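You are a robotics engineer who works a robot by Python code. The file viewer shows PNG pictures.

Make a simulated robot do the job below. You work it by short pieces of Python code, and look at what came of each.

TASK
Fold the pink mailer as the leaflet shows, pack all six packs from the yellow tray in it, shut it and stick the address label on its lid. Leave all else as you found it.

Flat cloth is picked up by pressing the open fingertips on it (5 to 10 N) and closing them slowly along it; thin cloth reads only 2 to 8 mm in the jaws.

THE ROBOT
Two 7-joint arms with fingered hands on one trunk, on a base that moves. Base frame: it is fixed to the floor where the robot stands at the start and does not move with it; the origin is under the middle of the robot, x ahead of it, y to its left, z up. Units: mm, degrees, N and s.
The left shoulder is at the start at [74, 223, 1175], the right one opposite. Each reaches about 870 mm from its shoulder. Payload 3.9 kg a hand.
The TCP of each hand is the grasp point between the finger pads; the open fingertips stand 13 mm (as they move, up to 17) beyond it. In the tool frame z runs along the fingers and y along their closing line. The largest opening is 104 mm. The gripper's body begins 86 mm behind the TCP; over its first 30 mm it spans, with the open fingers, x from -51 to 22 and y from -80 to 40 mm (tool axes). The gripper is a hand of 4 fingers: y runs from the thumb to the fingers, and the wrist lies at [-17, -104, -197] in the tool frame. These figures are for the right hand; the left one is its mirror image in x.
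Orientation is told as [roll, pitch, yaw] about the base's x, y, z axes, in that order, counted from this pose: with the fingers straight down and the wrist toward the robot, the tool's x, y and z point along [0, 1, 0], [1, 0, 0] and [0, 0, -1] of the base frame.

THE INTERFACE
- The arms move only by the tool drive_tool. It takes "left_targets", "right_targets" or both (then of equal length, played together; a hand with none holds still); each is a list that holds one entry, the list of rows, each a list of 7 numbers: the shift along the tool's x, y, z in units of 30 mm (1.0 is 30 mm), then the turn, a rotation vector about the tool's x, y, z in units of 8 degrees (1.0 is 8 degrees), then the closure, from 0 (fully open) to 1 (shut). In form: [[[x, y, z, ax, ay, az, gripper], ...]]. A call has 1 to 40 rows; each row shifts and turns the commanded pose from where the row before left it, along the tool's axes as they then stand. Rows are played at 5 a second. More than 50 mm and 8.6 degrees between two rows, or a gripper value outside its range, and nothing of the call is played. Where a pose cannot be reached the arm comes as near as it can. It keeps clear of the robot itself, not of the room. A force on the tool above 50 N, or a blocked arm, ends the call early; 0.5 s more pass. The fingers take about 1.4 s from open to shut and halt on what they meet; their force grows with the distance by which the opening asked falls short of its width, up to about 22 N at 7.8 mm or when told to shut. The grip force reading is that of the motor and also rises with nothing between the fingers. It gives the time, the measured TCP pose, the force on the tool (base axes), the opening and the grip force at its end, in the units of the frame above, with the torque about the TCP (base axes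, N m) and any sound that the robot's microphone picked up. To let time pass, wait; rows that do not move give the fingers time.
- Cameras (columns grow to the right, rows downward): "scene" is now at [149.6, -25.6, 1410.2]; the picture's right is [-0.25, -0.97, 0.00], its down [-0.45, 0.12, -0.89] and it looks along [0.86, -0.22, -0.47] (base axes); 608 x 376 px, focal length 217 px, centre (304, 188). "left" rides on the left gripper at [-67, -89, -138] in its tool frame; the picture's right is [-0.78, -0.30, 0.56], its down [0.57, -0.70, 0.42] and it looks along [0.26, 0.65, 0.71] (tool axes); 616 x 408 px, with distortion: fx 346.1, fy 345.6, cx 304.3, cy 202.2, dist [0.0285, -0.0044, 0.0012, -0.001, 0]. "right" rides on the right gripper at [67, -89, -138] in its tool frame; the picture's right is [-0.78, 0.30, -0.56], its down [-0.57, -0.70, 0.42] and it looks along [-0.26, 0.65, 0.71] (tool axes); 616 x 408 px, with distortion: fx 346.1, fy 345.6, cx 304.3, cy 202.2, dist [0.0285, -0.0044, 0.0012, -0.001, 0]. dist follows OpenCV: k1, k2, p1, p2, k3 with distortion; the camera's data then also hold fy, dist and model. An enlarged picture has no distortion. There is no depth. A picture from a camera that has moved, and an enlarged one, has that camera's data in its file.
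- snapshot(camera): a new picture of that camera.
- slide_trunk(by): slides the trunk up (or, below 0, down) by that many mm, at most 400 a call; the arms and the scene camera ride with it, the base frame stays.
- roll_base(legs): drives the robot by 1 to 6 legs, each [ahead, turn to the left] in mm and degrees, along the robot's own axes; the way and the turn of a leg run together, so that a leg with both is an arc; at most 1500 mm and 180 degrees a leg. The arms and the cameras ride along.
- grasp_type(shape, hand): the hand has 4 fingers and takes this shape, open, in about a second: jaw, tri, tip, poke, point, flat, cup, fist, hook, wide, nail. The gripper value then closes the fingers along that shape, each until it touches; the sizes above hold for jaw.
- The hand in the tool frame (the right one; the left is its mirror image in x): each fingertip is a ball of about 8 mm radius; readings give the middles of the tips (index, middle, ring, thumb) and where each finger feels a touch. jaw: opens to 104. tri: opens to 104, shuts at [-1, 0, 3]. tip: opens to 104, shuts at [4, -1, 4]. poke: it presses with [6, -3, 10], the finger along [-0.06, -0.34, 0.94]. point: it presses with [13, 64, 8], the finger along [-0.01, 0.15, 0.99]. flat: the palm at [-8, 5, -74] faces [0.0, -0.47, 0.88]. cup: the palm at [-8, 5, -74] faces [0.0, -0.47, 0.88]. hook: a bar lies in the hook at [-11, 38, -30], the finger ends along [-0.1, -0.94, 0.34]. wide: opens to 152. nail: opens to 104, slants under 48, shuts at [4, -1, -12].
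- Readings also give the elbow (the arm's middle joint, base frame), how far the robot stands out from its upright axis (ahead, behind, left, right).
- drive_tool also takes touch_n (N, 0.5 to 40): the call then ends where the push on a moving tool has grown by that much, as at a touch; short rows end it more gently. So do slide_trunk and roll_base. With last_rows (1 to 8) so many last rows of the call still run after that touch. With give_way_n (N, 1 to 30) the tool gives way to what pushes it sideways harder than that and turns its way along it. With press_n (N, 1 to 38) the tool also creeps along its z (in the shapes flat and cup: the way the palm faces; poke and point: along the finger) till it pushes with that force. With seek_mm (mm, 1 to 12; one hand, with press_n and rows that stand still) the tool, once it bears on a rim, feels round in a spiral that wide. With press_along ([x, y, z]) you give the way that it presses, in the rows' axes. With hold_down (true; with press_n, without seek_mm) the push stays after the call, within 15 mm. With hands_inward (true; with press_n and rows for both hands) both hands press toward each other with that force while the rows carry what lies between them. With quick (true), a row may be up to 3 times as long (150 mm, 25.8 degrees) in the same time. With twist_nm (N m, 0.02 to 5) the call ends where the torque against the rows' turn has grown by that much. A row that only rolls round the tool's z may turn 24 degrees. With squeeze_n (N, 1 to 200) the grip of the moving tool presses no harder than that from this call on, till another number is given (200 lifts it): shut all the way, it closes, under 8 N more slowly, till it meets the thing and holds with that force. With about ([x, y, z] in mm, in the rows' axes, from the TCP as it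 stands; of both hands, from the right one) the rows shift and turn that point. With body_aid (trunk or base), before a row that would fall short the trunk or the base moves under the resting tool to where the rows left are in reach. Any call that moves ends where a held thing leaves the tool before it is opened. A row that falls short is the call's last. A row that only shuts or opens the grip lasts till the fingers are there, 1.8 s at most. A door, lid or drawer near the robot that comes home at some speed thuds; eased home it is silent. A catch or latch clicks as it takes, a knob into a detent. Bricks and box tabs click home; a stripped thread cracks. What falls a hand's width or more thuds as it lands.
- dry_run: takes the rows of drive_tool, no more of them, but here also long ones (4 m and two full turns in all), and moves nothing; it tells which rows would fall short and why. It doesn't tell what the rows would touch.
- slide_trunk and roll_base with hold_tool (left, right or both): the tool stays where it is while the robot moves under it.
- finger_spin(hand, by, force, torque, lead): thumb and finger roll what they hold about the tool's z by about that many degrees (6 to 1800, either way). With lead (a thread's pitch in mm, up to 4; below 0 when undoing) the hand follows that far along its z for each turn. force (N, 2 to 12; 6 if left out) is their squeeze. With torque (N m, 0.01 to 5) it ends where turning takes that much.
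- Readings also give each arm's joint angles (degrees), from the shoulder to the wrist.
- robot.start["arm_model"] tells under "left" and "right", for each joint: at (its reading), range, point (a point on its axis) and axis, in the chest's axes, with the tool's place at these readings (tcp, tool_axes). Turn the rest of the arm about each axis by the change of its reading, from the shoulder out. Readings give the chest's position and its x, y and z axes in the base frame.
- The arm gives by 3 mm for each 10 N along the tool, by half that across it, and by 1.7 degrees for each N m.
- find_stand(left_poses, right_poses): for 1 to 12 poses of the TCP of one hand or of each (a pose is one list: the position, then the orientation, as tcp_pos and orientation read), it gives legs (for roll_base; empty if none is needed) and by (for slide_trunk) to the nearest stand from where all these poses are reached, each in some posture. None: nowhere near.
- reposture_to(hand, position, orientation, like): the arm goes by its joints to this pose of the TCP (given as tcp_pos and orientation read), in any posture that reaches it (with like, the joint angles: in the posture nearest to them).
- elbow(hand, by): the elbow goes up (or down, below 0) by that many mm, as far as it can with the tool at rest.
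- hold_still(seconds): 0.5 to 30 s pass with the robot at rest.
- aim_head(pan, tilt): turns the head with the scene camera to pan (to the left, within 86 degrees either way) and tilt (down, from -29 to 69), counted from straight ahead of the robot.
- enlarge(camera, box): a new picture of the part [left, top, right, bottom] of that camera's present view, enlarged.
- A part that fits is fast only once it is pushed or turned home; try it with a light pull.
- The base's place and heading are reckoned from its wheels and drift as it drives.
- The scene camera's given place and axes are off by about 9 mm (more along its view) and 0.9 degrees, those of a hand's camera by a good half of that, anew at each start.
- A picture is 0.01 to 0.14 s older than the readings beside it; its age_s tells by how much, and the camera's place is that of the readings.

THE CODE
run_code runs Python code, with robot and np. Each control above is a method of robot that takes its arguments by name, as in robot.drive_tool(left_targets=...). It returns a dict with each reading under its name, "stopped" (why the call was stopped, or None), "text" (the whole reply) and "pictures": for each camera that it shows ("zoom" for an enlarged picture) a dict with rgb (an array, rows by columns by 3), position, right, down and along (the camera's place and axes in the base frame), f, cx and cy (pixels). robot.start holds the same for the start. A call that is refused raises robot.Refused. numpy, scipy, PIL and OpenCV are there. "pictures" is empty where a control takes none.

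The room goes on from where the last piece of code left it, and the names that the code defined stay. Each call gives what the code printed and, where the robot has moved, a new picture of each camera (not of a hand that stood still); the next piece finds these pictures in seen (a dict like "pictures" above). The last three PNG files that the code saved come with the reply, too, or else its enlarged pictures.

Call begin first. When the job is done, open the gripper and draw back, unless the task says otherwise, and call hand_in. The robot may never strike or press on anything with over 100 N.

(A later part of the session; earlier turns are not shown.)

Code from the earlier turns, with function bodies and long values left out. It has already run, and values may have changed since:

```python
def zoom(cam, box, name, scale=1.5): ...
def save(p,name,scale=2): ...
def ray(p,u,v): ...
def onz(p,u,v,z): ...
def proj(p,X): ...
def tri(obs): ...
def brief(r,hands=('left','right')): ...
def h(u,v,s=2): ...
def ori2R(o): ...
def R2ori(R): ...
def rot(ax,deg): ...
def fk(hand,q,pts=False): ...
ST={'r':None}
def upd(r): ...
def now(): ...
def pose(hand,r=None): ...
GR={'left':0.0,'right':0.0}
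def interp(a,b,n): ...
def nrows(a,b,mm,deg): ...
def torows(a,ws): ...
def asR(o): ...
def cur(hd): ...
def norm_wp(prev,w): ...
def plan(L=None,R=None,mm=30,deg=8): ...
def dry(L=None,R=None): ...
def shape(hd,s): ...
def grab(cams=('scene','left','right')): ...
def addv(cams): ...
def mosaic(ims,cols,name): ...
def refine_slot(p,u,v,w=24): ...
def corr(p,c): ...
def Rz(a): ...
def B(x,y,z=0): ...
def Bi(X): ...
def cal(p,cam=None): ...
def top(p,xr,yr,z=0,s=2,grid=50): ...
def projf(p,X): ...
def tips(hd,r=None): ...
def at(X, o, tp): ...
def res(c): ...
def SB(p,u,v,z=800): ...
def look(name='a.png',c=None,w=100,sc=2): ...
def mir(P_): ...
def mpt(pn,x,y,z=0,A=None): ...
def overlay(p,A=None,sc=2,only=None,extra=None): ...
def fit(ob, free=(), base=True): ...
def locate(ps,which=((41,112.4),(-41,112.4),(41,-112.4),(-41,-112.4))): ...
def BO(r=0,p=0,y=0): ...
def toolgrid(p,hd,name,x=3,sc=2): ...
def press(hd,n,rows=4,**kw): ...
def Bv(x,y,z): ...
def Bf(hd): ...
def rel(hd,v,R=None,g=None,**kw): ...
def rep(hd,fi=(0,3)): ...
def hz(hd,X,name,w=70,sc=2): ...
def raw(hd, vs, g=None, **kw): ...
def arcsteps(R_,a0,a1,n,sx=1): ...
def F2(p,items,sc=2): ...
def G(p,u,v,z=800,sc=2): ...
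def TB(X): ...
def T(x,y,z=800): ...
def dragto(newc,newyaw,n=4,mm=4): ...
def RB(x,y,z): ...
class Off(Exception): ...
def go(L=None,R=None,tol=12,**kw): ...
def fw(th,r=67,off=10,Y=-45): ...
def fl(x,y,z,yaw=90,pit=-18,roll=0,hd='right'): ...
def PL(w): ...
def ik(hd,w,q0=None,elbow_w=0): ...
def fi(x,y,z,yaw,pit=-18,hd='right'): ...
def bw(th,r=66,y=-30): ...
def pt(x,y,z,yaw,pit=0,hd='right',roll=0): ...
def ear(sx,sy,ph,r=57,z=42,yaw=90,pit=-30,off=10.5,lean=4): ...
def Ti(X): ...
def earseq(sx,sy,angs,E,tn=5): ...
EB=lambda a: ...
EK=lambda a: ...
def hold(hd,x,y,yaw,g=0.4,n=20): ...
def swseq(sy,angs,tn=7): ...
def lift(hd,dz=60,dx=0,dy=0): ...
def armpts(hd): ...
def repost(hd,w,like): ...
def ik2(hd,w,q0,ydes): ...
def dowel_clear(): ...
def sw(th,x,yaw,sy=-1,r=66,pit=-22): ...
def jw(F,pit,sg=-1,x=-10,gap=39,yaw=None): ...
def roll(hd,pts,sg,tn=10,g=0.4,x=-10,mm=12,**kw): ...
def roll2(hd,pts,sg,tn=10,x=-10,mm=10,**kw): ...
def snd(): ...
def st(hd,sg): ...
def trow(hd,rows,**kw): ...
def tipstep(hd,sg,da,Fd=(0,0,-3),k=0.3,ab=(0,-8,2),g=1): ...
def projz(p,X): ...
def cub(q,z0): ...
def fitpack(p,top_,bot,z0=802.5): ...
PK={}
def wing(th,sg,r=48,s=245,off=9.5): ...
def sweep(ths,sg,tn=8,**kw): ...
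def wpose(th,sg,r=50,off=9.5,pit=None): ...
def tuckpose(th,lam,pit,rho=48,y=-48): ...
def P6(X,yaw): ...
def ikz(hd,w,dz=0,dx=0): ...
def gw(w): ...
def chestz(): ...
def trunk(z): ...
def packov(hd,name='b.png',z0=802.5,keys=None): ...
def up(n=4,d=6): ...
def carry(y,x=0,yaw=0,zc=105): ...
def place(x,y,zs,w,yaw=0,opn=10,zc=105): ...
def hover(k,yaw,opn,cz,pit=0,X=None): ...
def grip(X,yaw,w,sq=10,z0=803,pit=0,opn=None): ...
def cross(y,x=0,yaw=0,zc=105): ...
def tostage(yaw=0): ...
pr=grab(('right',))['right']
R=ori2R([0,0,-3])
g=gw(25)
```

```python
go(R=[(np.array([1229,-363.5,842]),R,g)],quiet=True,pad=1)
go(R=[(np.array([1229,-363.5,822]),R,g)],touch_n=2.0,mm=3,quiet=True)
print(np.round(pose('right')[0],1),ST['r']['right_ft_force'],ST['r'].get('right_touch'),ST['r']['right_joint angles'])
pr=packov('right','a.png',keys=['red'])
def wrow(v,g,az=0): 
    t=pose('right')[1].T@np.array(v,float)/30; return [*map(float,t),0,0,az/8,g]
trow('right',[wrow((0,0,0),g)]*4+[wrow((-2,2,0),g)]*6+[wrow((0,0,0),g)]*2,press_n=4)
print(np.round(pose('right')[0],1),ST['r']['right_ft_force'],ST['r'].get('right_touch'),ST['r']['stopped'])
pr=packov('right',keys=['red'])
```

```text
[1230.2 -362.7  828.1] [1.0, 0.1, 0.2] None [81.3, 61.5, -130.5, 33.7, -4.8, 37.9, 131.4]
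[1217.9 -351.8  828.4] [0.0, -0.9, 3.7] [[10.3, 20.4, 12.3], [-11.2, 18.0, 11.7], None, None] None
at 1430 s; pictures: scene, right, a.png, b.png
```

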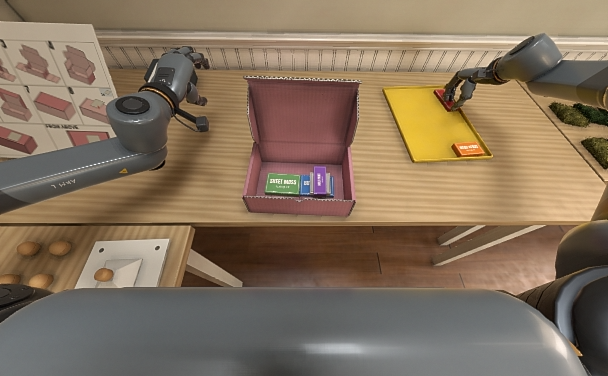

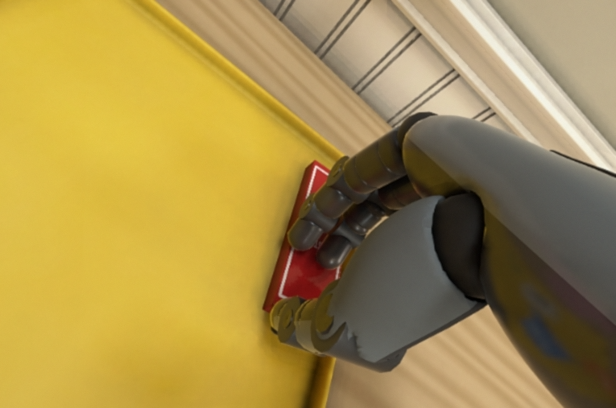

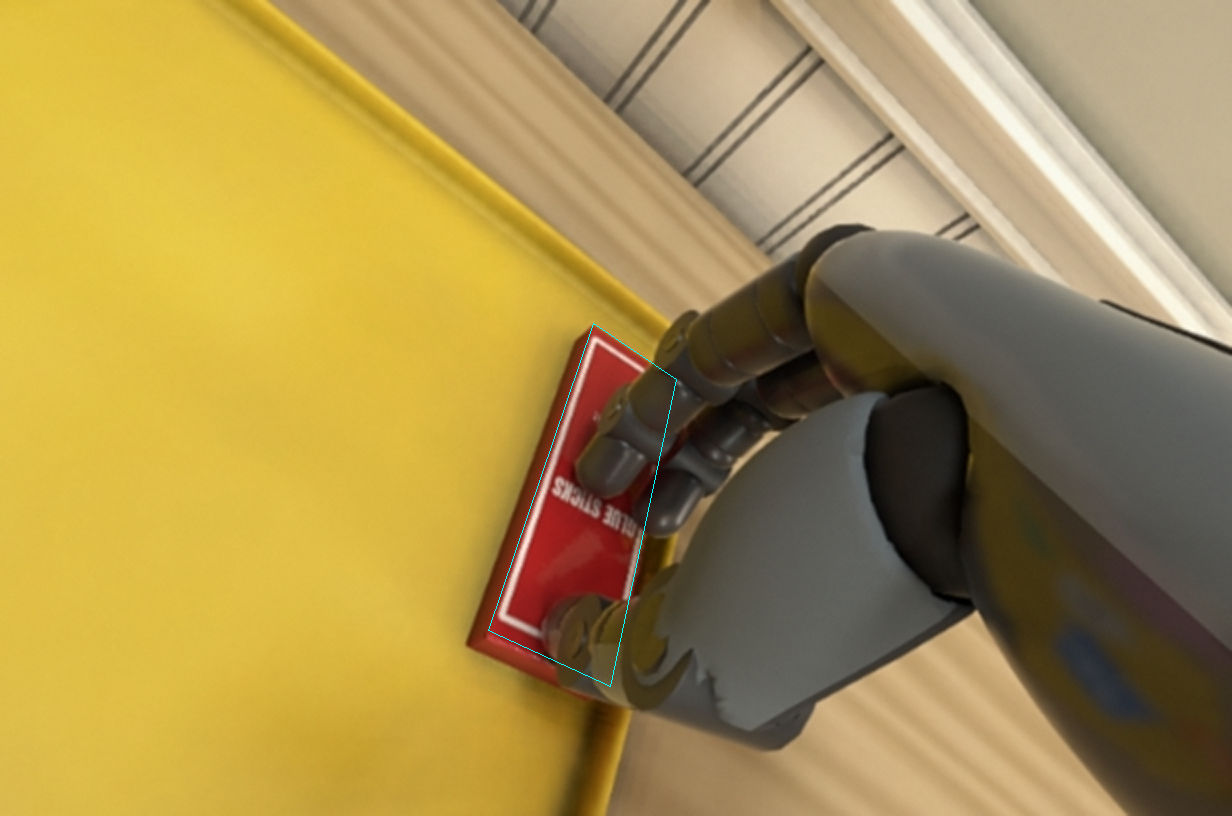

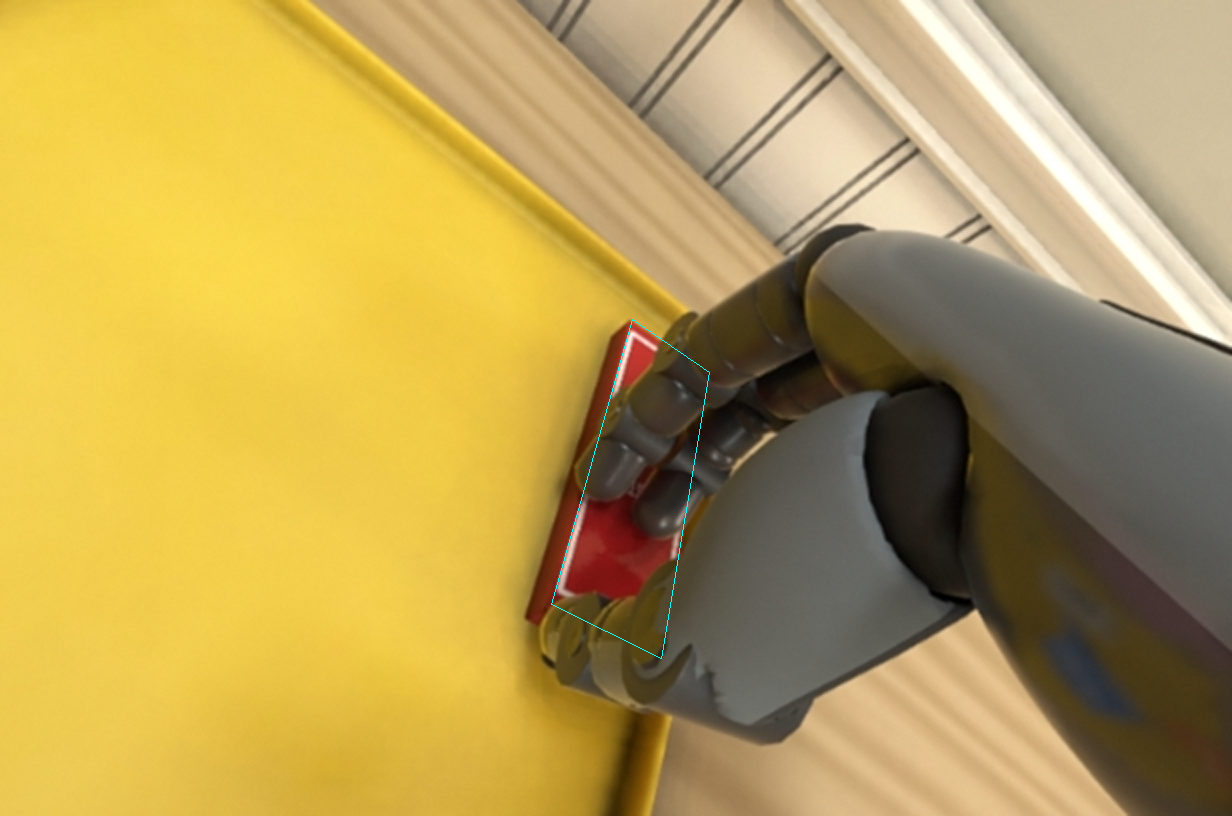

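```python
go(R=[(np.array([1205,-340,880]),ori2R([0,-10,-15]),g)],quiet=True)
shape('right','poke'); GR['right']=0; print(ST['r']['right_fingertips'])
go(R=[(np.array([1240,-345,870]),ori2R([0,-30,-30]),0)],quiet=True); print(ST['r']['right_joint angles'])
pr=packov('right',keys=['red'])
z=look('a.png',c=np.array([1290,-365,812.]),w=22)
```

```text
[[6.8, -2.1, 3.0], [-11.0, -3.0, -40.8], [-30.0, -7.1, -47.5], [17.1, 1.9, -34.3]]
  off right [-23.7   2.4   4.2] 17.6
time: 1433.3
left_tcp_pos: [1194.3, 383.0, 954.6]
left_orientation: [-0.2, -45.2, -9.9]
left_ft_force: [-0.7, 0.7, 0.3]
left_torque: [-0.02, -0.03, 0.02]
left_width: 60.6
left_finger_force: 0.0
left_shape: jaw
left_fingertips: [[-10.1, 37.9, 4.5], [11.2, 39.6, 3.9], [32.8, 38.5, 0.2], [0.3, -39.6, 2.6]]
left_joint angles: [25.0, 85.8, -46.2, 126.9, -21.1, -44.7, 105.3]
left_elbow: [770.5, 704.1, 1062.0]
right_tcp_pos: [1216.3, -342.6, 874.2]
right_orientation: [-0.1, -15.9, -19.4]
right_ft_force: [-0.8, -0.1, -0.5]
right_torque: [-0.01, 0.0, 0.02]
right_width: 0.0
right_finger_force: 0.1
right_shape: poke
right_fingertips: [[6.0, -9.4, -0.7], [-11.1, -4.1, -45.9], [-29.3, -7.2, -54.4], [16.7, -2.2, -34.7]]
right_joint angles: [106.0, 75.8, -147.1, 70.4, -33.7, 3.0, 170.8]
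right_elbow: [770.0, -242.6, 1199.0]
right hand out of reach, approached as far as the arm can: row 2 (row 2: joint 3, 7 at its end (1 is at the shoulder); short by 6.0 mm and 5.0 degrees)
right joints allow a turn about the tool's z of: [0.0, 0.0]
trunk travel left (down, up): [-545.0, 395.0]
robot x, y, heading: [564.0, 221.4, -6.3]
stands out: [744.0, 236.0, 571.0, 574.0]
chest position: [566.1, 220.3, 1084.8]
chest axes: [[0.9936, -0.113, -0.0001], [0.113, 0.9936, 0.0003], [0.0, -0.0003, 1.0]]
head pan, tilt: [0.0, 58.1]
Traceback (most recent call last):
  File "code184", line 4, in <module>
    go(R=[(np.array([1240,-345,870]),ori2R([0,-30,-30]),0)],quiet=True); print(ST['r']['right_joint angles'])
    ~~^^^^^^^^^^^^^^^^^^^^^^^^^^^^^^^^^^^^^^^^^^^^^^^^^^^^^^^^^^^^^^^^^
  File "code39", line 11, in go
    if (e>tol and 'press_n' not in kw) or ea>5: print(r['text']); raise Off(k)
                                                                  ^^^^^^^^^^^^
Off: right
at 1433 s; pictures: scene, right
```

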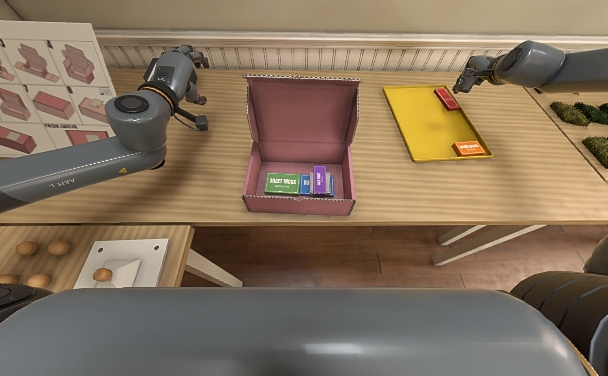

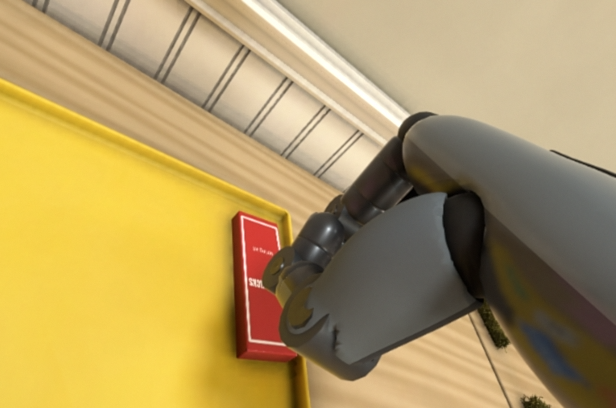

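```python
trunk(1140)
P,R=pose('right')
go(R=[(P+[0,0,30],R,0)],quiet=True,tol=30)
def pk(X,yaw,pit): 
    R=ori2R([0,pit,yaw]); return np.array(X,float)-R@np.array([6,-6,1.]),R
for X in [(1315,-372,813),(1315,-372,860),(1180,-350,813)]:
    print(ik('right',pk(X,-25,-30),q0=np.array([45,40,-30,60,60,-40,0.])))
w=pk((1230,-345,960),-25,-30)
q=ik('right',w,q0=np.array([45,40,-30,70,60,-40,0.])); print(q)
repost('right',w,[float(v) for v in q[0]])
```

```text
chest 1136.8 R [1216.1, -342.2, 929.6] L [1193.6, 383.5, 1009.9] [261, 197, 272, 201]
  off right [ 0.5 -3.2 -0.3] 0.4
(array([ 49.6,  29.1,  -6.3,  24.6,   4.1, -12. ,  28. ]), np.float64(0.015911973402458632), array([ 320.6, -322.7, -130.3]), array([ 630.1, -465.1, -201.4]))
(array([ 45. ,  34.7, -12.2,  40.1,   9.5, -22.1,  31.3]), np.float64(0.007731214904151896), array([ 301.3, -350.5, -138.1]), array([ 630.1, -465. , -154.4]))
(array([ 12.9,  25.5,   8.3,  82.2,   4.1, -33.5,  20.7]), np.float64(0.004990114167114452), array([ 166.7, -347. , -245.5]), array([ 493.5, -458.4, -201.5]))
(array([ 25.3,  43.4,  -2.7,  84.9,  13.4, -48. ,  32.1]), np.float64(0.0036976167163839694), array([ 216.8, -408.9, -173.1]), array([ 542.5, -447.8,  -54.4]))
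R [1231.  -353.6  964.2] [ -0.2 -30.  -24.9] F [-0.1  0.3  0.5] w 0.0 ff 0.1 elb [ 719.3 -238.9  993.2]
[24.8, 52.3, -11.3, 84.8, 16.0, -44.5, 42.2]
at 1439 s; pictures: scene, right, left
```

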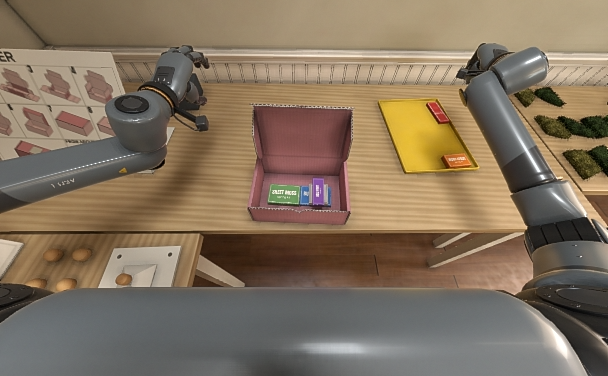

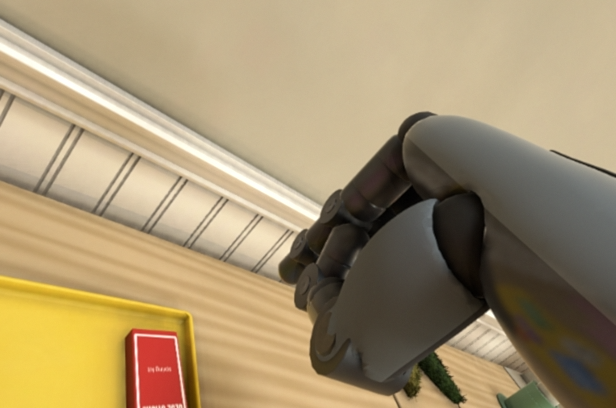

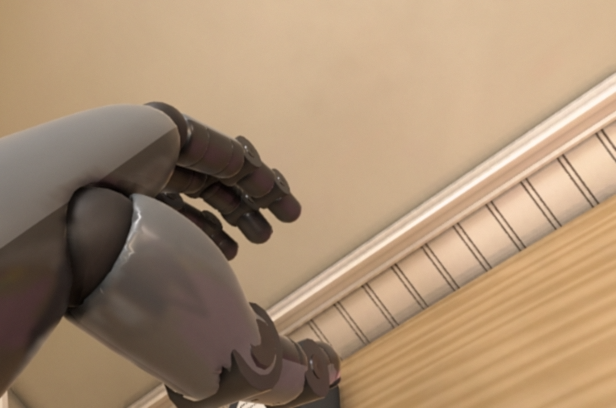

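```python
upd(robot.elbow(hand='right',by=60)); print(ST['r']['right_joint angles'],ST['r']['right_elbow'],ST['r']['right_fingertips'])
zz=hz('right',np.array([1310,-365,812.]),'b.png',w=60)
```

```text
[28.1, 66.8, -28.0, 85.6, 18.2, -39.0, 60.1] [703.8, -267.9, 1047.6] [[6.5, 0.0, 3.1], [-11.1, -4.1, -45.9], [-29.3, -7.2, -54.4], [7.3, -4.1, -39.9]]
at 1440 s; pictures: scene, b.png
```

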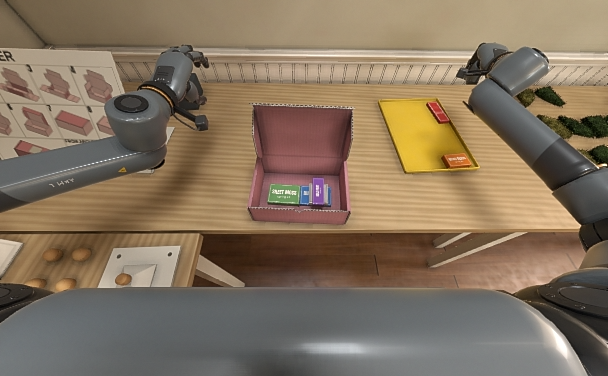

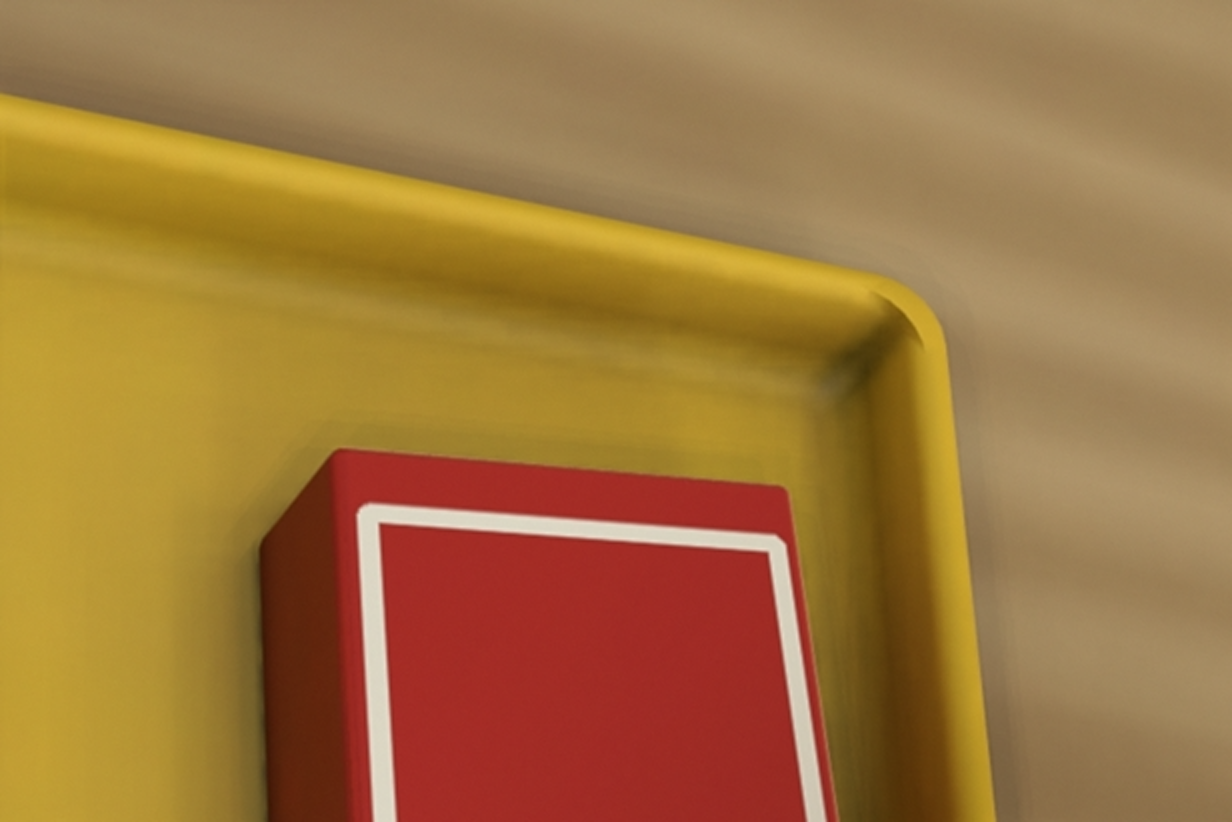

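```python
for nm,uv,zq in [('redL',(338,448),814),('redR',(788,487),814),('redLb',(261,548),803),('rimtop',(500,215),812),('rimtop',(850,285),812),('rimfoot',(500,310),803),('corner',(850,375),803),('rimR',(945,500),812),('rimRfoot',(878,500),803)]:
    print(nm,np.round(G(zz,*uv,zq),1))
def pk(X,yaw,pit): 
    R=ori2R([0,pit,yaw]); return np.array(X,float)-R@np.array([6.5,-1,3.]),R
dry(R=[(*pk((1316,-370,850),-28,-33),0),(*pk((1316,-370,813),-28,-33),0),(*pk((1200,-355,813),-20,-25),0)])
print(ik('right',pk((1316,-370,813),-28,-33)))
```

```text
redL [1302.8 -342.4  814. ]
redR [1304.3 -377.9  814. ]
redLb [1302.1 -342.3  803. ]
rimtop [1327.7 -356.4  812. ]
rimtop [1326.6 -387.   812. ]
rimfoot [1326.2 -361.1  803. ]
corner [1324.9 -392.1  803. ]
rimR [1306.5 -393.3  812. ]
rimRfoot [1312.8 -393.3  803. ]
every row is in reach
right fingertips at the last pose, as now bent (base frame): [[1202.0, -354.0, 813.0], [1173.0, -362.0, 856.0], [1160.0, -378.0, 862.0], [1181.0, -346.0, 851.0]]
(array([ 44.7,  30.3, -10.7,  25.8, -28.9,  -8.7,  67.1]), np.float64(0.030445275968511046), array([ 304.1, -332.1, -148.8]), array([ 621. , -451.5, -215.2]))
at 1440 s; pictures: scene
```

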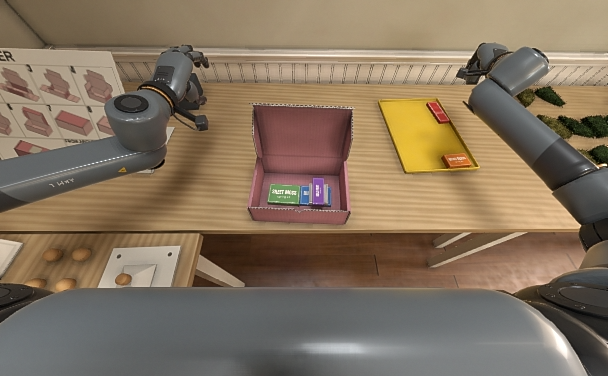

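```python
trunk(1090)
go(R=[(*pk((1300,-366,870),-28,-33),0),(*pk((1315,-367,835),-28,-33),0)],mm=15,pad=1); print(ST['r']['right_joint angles'],np.round(tips('right')[0],1))
go(R=[(*pk((1315,-367,813),-28,-33),0)],touch_n=2.5,mm=3); print(ST['r']['right_joint angles'],np.round(tips('right')[0],1))
zz=hz('right',np.array([1305,-365,812.]),'b.png',w=80)
z=look('a.png',c=np.array([1270,-350,812.]),w=35)
```

```text
chest 1090.0 R [1232.1, -351.6, 914.5] L [1192.9, 382.5, 961.0] [228, 154, 243, 160]
R [1310.1 -373.2  836.7] [  0.3 -33.1 -28. ] F [ 0.6 -0.4  0.4] w 0.0 ff 0.1 elb [ 796.  -200.3  956.9]
[41.9, 45.0, -31.2, 48.6, 0.0, -23.2, 63.4] [1314.6 -368.2  834.1]
R [1313.1 -372.   816.6] [  0.3 -33.1 -28. ] F [-0.3  0.3 -0.5] w 0.0 ff 0.1 elb [ 805.5 -187.5  951.7]
[42.1, 42.0, -29.8, 43.9, -4.8, -20.3, 65.4] [1317.6 -367.   814. ]
at 1446 s; pictures: scene, right, left, b.png, a.png
```

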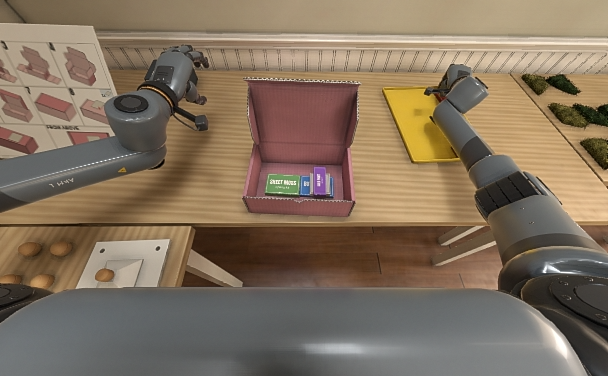

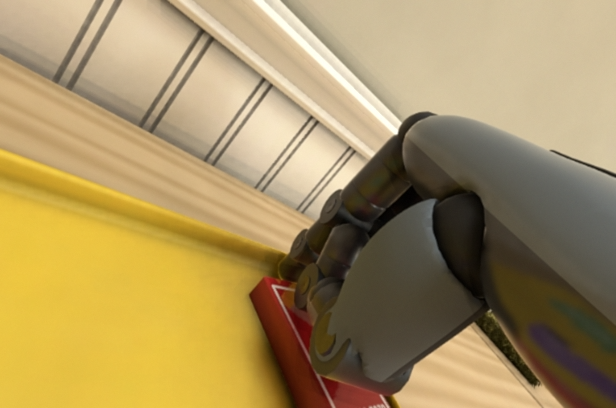

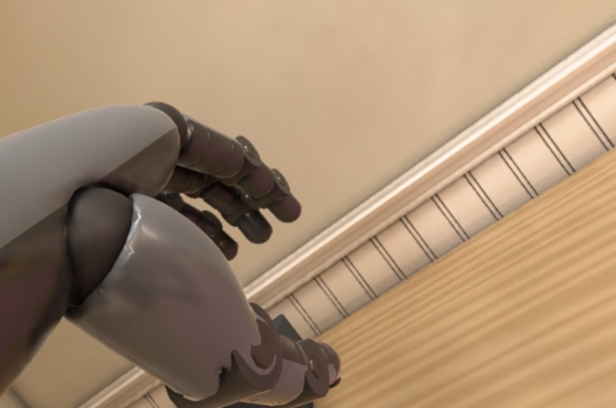

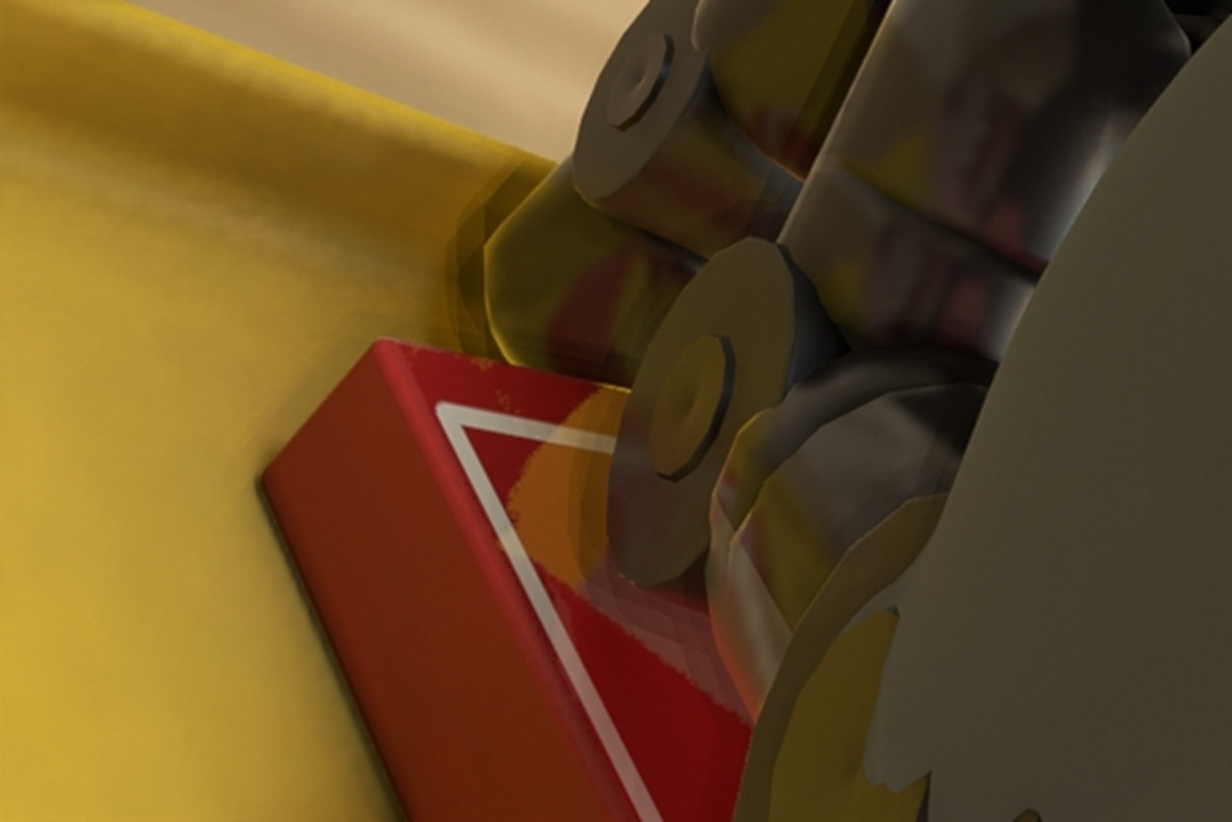

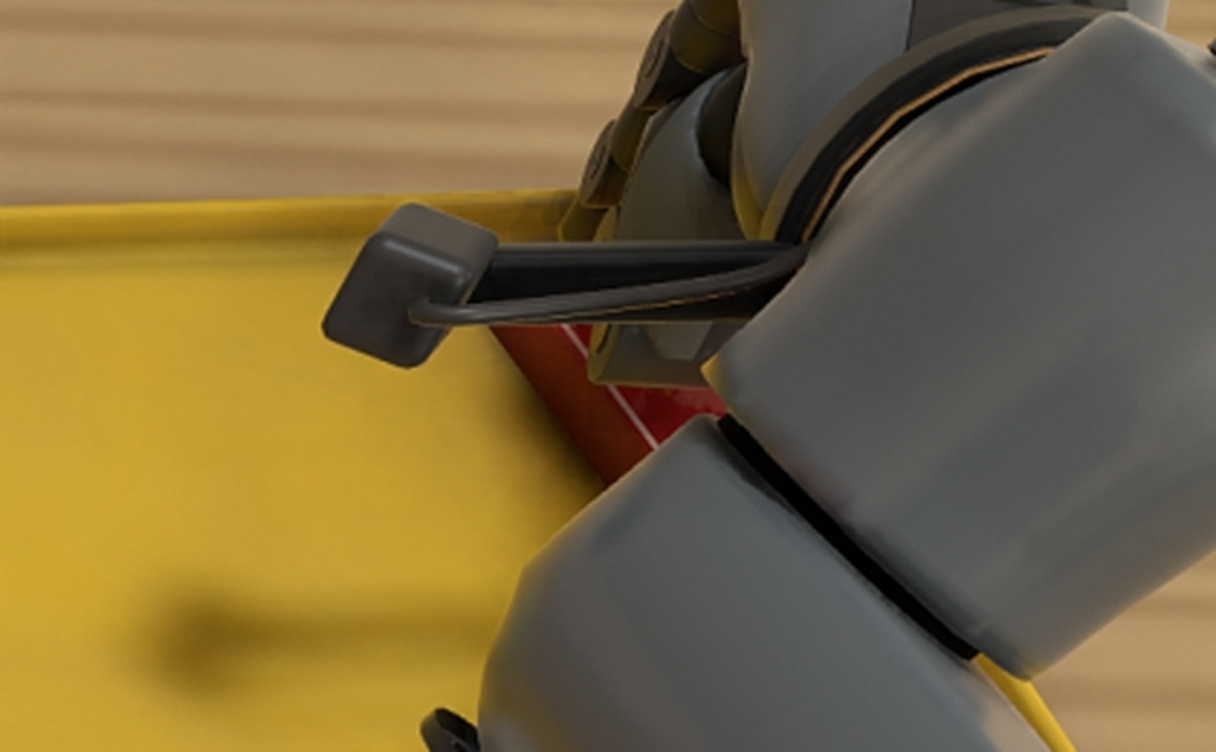

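```python
go(R=[(*pk((1285,-367,813),-28,-31),0)],touch_n=4,mm=4,quiet=True); print(np.round(tips('right')[0],1),ST['r']['right_elbow'],ST['r']['stopped'])
upd(robot.elbow(hand='right',by=70)); print(np.round(tips('right')[0],1),ST['r']['right_elbow'],ST['r']['right_joint angles'])
go(R=[(*pk((1245,-365,813),-24,-26),0)],touch_n=4,mm=4,quiet=True); print(np.round(tips('right')[0],1),ST['r']['right_elbow'],ST['r']['stopped'])
pr=packov('right',keys=['red'])
```

```text
[1285.5 -367.9  813.7] [768.6, -213.4, 950.4] None
[1287.1 -367.3  815.2] [773.3, -247.5, 1019.1] [48.8, 62.7, -68.5, 57.6, -1.6, -23.3, 100.8]
  off right [-2.9 -1.8 -0.9] 0.3
[1243.  -367.2  812.4] [736.0, -270.7, 1048.1] None
at 1452 s; pictures: scene, right, b.png
```

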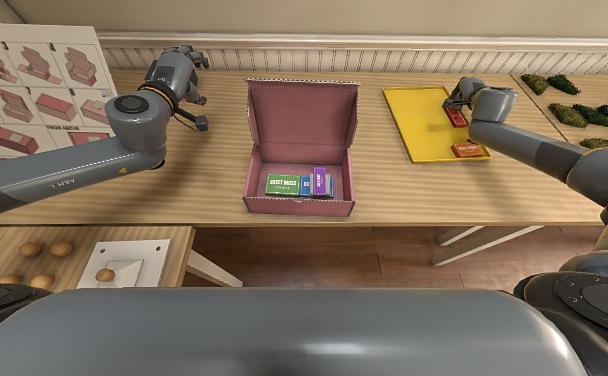

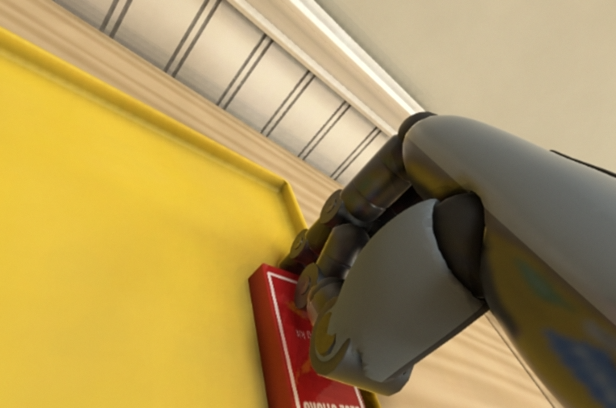

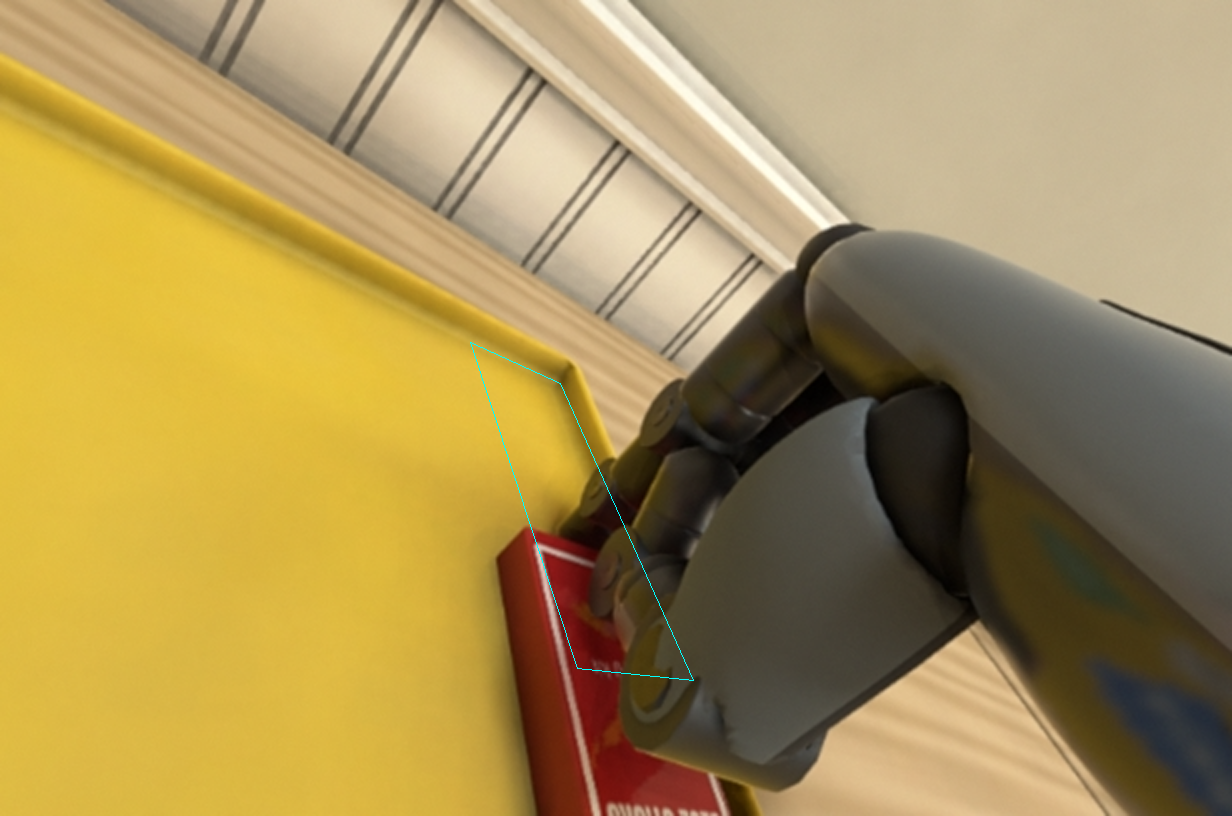

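```python
go(R=[(*pk((1198,-368,813),-20,-22),0)],touch_n=4,mm=4,quiet=True); print(np.round(tips('right')[0],1),ST['r']['right_elbow'],ST['r']['stopped'])
go(R=[(*pk((1202,-368,813),-20,-22),0),(*pk((1202,-368,860),-20,-22),0)],mm=10,quiet=True)
go(R=[(*pk((1200,-450,900),-20,-22),0)],quiet=True)
trunk(1190)
z=look('a.png',c=np.array([1120,-310,812.]),w=45)
```

```text
[1199.6 -367.9  812.8] [706.1, -288.5, 1077.3] None
chest 1190.9 R [1198.0, -455.9, 1003.0] L [1194.4, 382.6, 1060.0] [301, 248, 309, 249]
at 1459 s; pictures: scene, right, left, a.png
```

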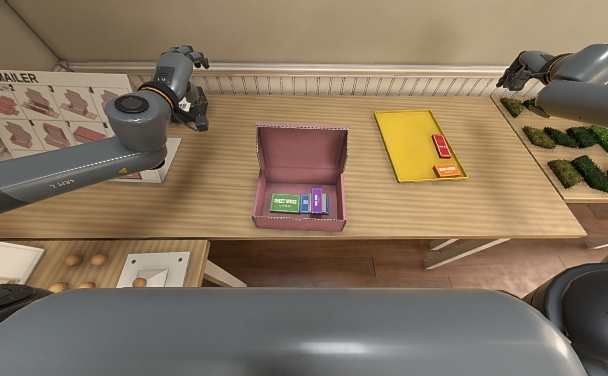

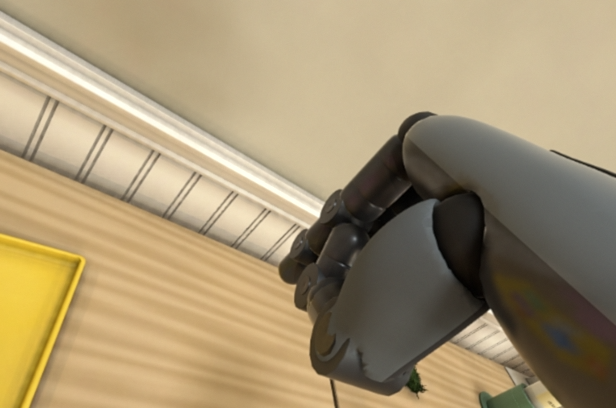

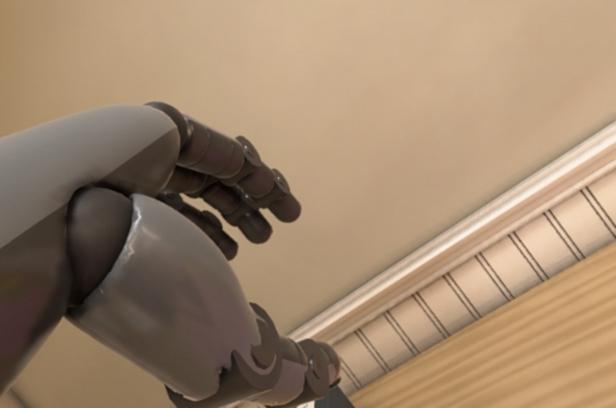

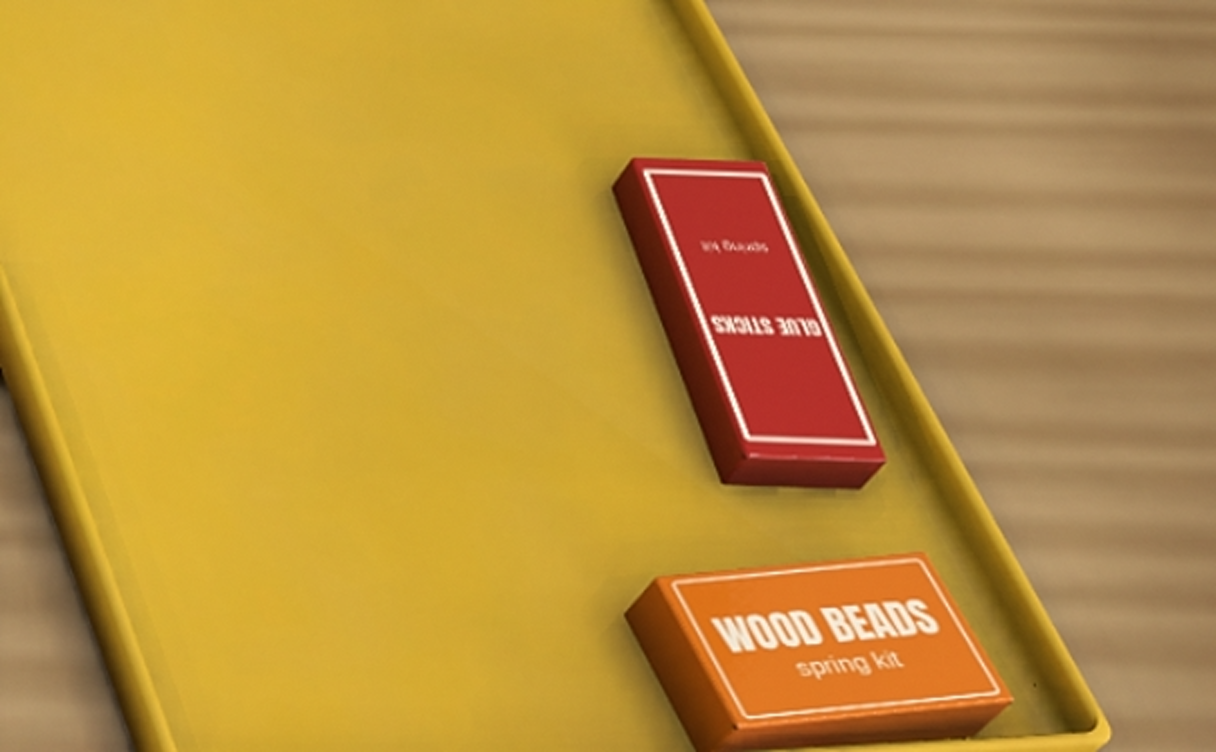

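```python
PK['red'],e=fitpack(z,[(633,157),(766,162),(886,461),(742,458)],[(3,(721,483)),(2,(861,489)),(0,(612,187))],z0=803); print(np.round(PK['red'],1),e); print(np.round(cub(PK['red'],803)[0],1))
PK['orange'],e=fitpack(z,[(658,577),(925,551),(1014,700),(735,730)],[(0,(625,613))],z0=803); print(np.round(PK['orange'],1),e); print(np.round(cub(PK['orange'],803)[0],1))
for uv in [(700,10),(850,300),(970,520),(1095,730),(950,742)]: print(uv,np.round(G(z,*uv,812),1))
```

```text
[1140.5 -355.6   -8.8  103.9   35.9   10.7] 1.619418558121538
[[1194.6 -345.8  813.7]
 [1189.2 -381.3  813.7]
 [1086.4 -365.4  813.7]
 [1091.9 -329.9  813.7]]
[1033.  -323.3    0.5   44.6   69.8   14.5] 2.2255237041106284
[[1055.  -288.2  817.5]
 [1055.6 -358.   817.5]
 [1011.  -358.4  817.5]
 [1010.4 -288.6  817.5]]
(700, 10) [1249.6 -390.7  812. ]
(850, 300) [1141.  -383.1  812. ]
(970, 520) [1067.9 -379.6  812. ]
(1095, 730) [1004.3 -379.   812. ]
(950, 742) [1004.6 -342.4  812. ]
at 1459 s; pictures: none, as the robot has not moved
```

```python
go(R=[(*pk((1100,-385,900),-10,-18),0),(*pk((1094,-372.5,835),-10,-18),0)],mm=20,pad=1); print(ST['r']['right_joint angles'],np.round(tips('right')[0],1))
go(R=[(*pk((1094,-372.5,817),-10,-18),0),(*pk((1095,-368,813.5),-10,-18),0)],touch_n=3.5,mm=2,quiet=True); print(np.round(tips('right')[0],1),ST['r']['right_ft_force'],ST['r']['stopped'])
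if not ST['r']['stopped']:
    go(R=[(*pk((x,y,813.5),-10,-18),0) for x,y in [(1100,-352),(1108,-332),(1120,-313),(1136,-298)]],touch_n=3.5,mm=5,quiet=True); print(np.round(tips('right')[0],1),ST['r']['stopped'])
pr=packov('right',keys=['red'])
```

```text
R [1091.  -378.7  839.2] [  0.2 -17.9 -10.2] F [ 0.2 -0.6 -0.5] w 0.0 ff 0.0 elb [ 621. -297. 1138.]
[8.6, 82.5, -42.2, 84.0, 8.4, -4.1, 79.8] [1093.1 -372.5  836.3]
[1096.2 -369.5  813.7] [-0.3, -0.6, -0.5] None
[1137.7 -297.3  813.3] None
at 1470 s; pictures: scene, right, b.png
```

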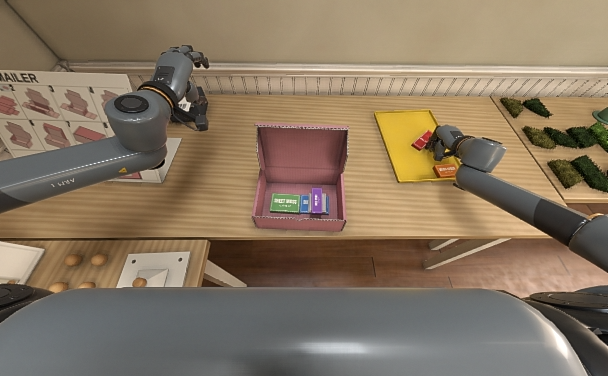

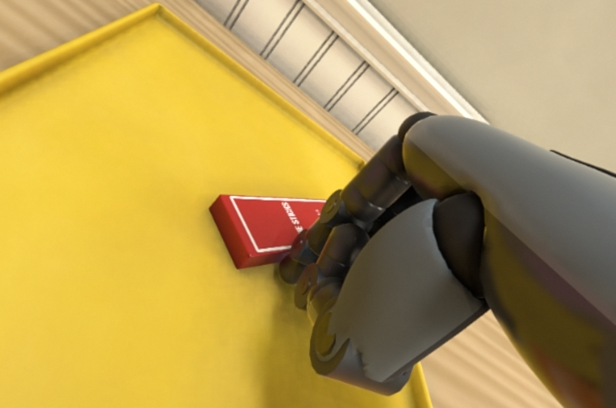

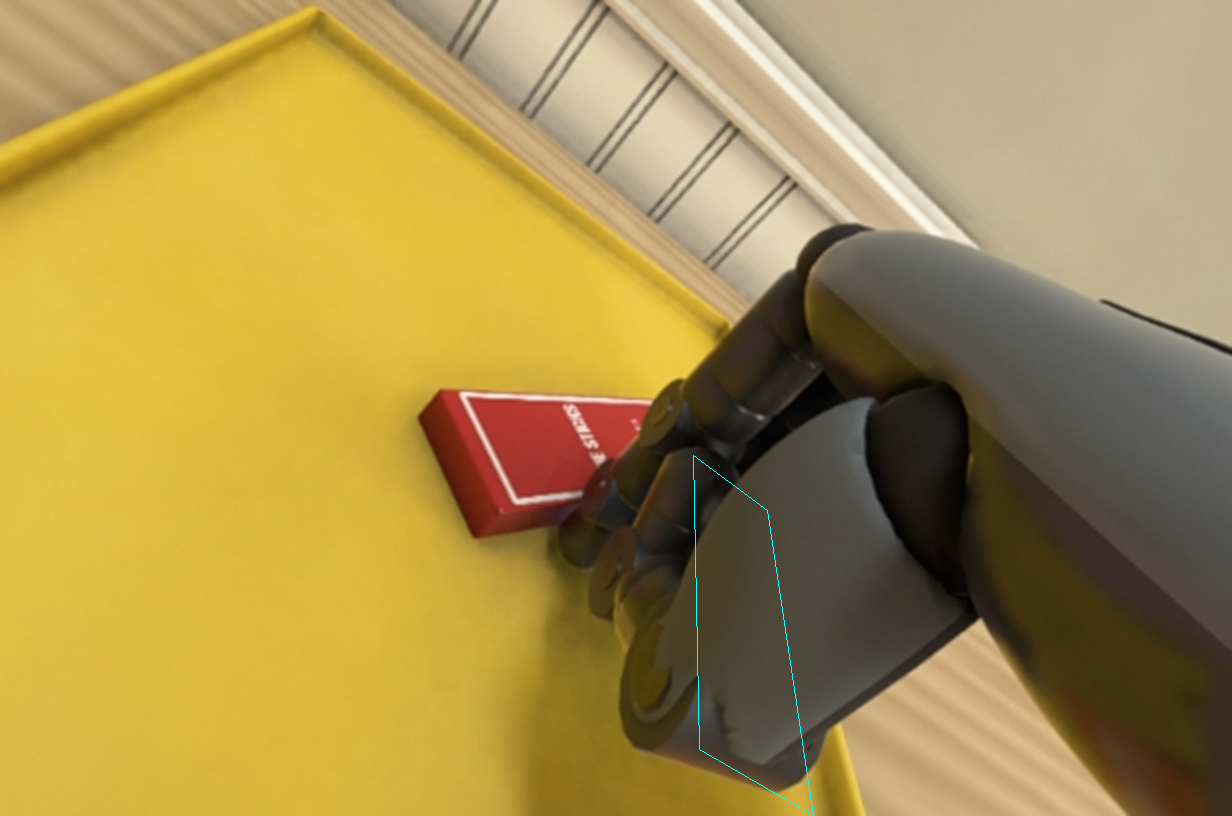

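```python
go(R=[(*pk((1132,-303,814),-10,-18),0),(*pk((1125,-310,850),-10,-18),0),(*pk((1026,-368.5,850),-10,-18),0),(*pk((1026,-368.5,832),-10,-18),0)],mm=15,pad=1); print(ST['r']['right_joint angles'],np.round(tips('right')[0],1))
go(R=[(*pk((1026,-368.5,814.5),-10,-18),0)],touch_n=3.5,mm=2,quiet=True); print(np.round(tips('right')[0],1),ST['r']['right_ft_force'],ST['r']['stopped'])
if not ST['r']['stopped']:
    go(R=[(*pk((x,y,814),-10,-18),0) for x,y in [(1026,-350),(1030,-325),(1038,-300)]],touch_n=3.5,mm=5,quiet=True); print(np.round(tips('right')[0],1),ST['r']['stopped'])
P=tips('right')[0]
go(R=[(*pk(P+[0,-4,0],-10,-18),0),(*pk(P+[0,-4,50],-10,-18),0),(*pk((1100,-430,900),-10,-18),0)],mm=15,quiet=True)
z=look('a.png',c=np.array([1110,-280,812.]),w=50)
```

```text
R [1024.  -375.5  836.2] [  0.2 -18.   -9.9] F [-0.2  0.  -0.5] w 0.0 ff 0.0 elb [ 556.9 -290.1 1141.1]
[-17.8, 81.8, -18.1, 92.6, 1.7, -3.1, 80.3] [1026.1 -369.2  833.3]
[1025.7 -368.9  814.7] [0.0, 0.0, 1.3] None
[1041.2 -300.   813.8] None
at 1482 s; pictures: scene, right, a.png
```

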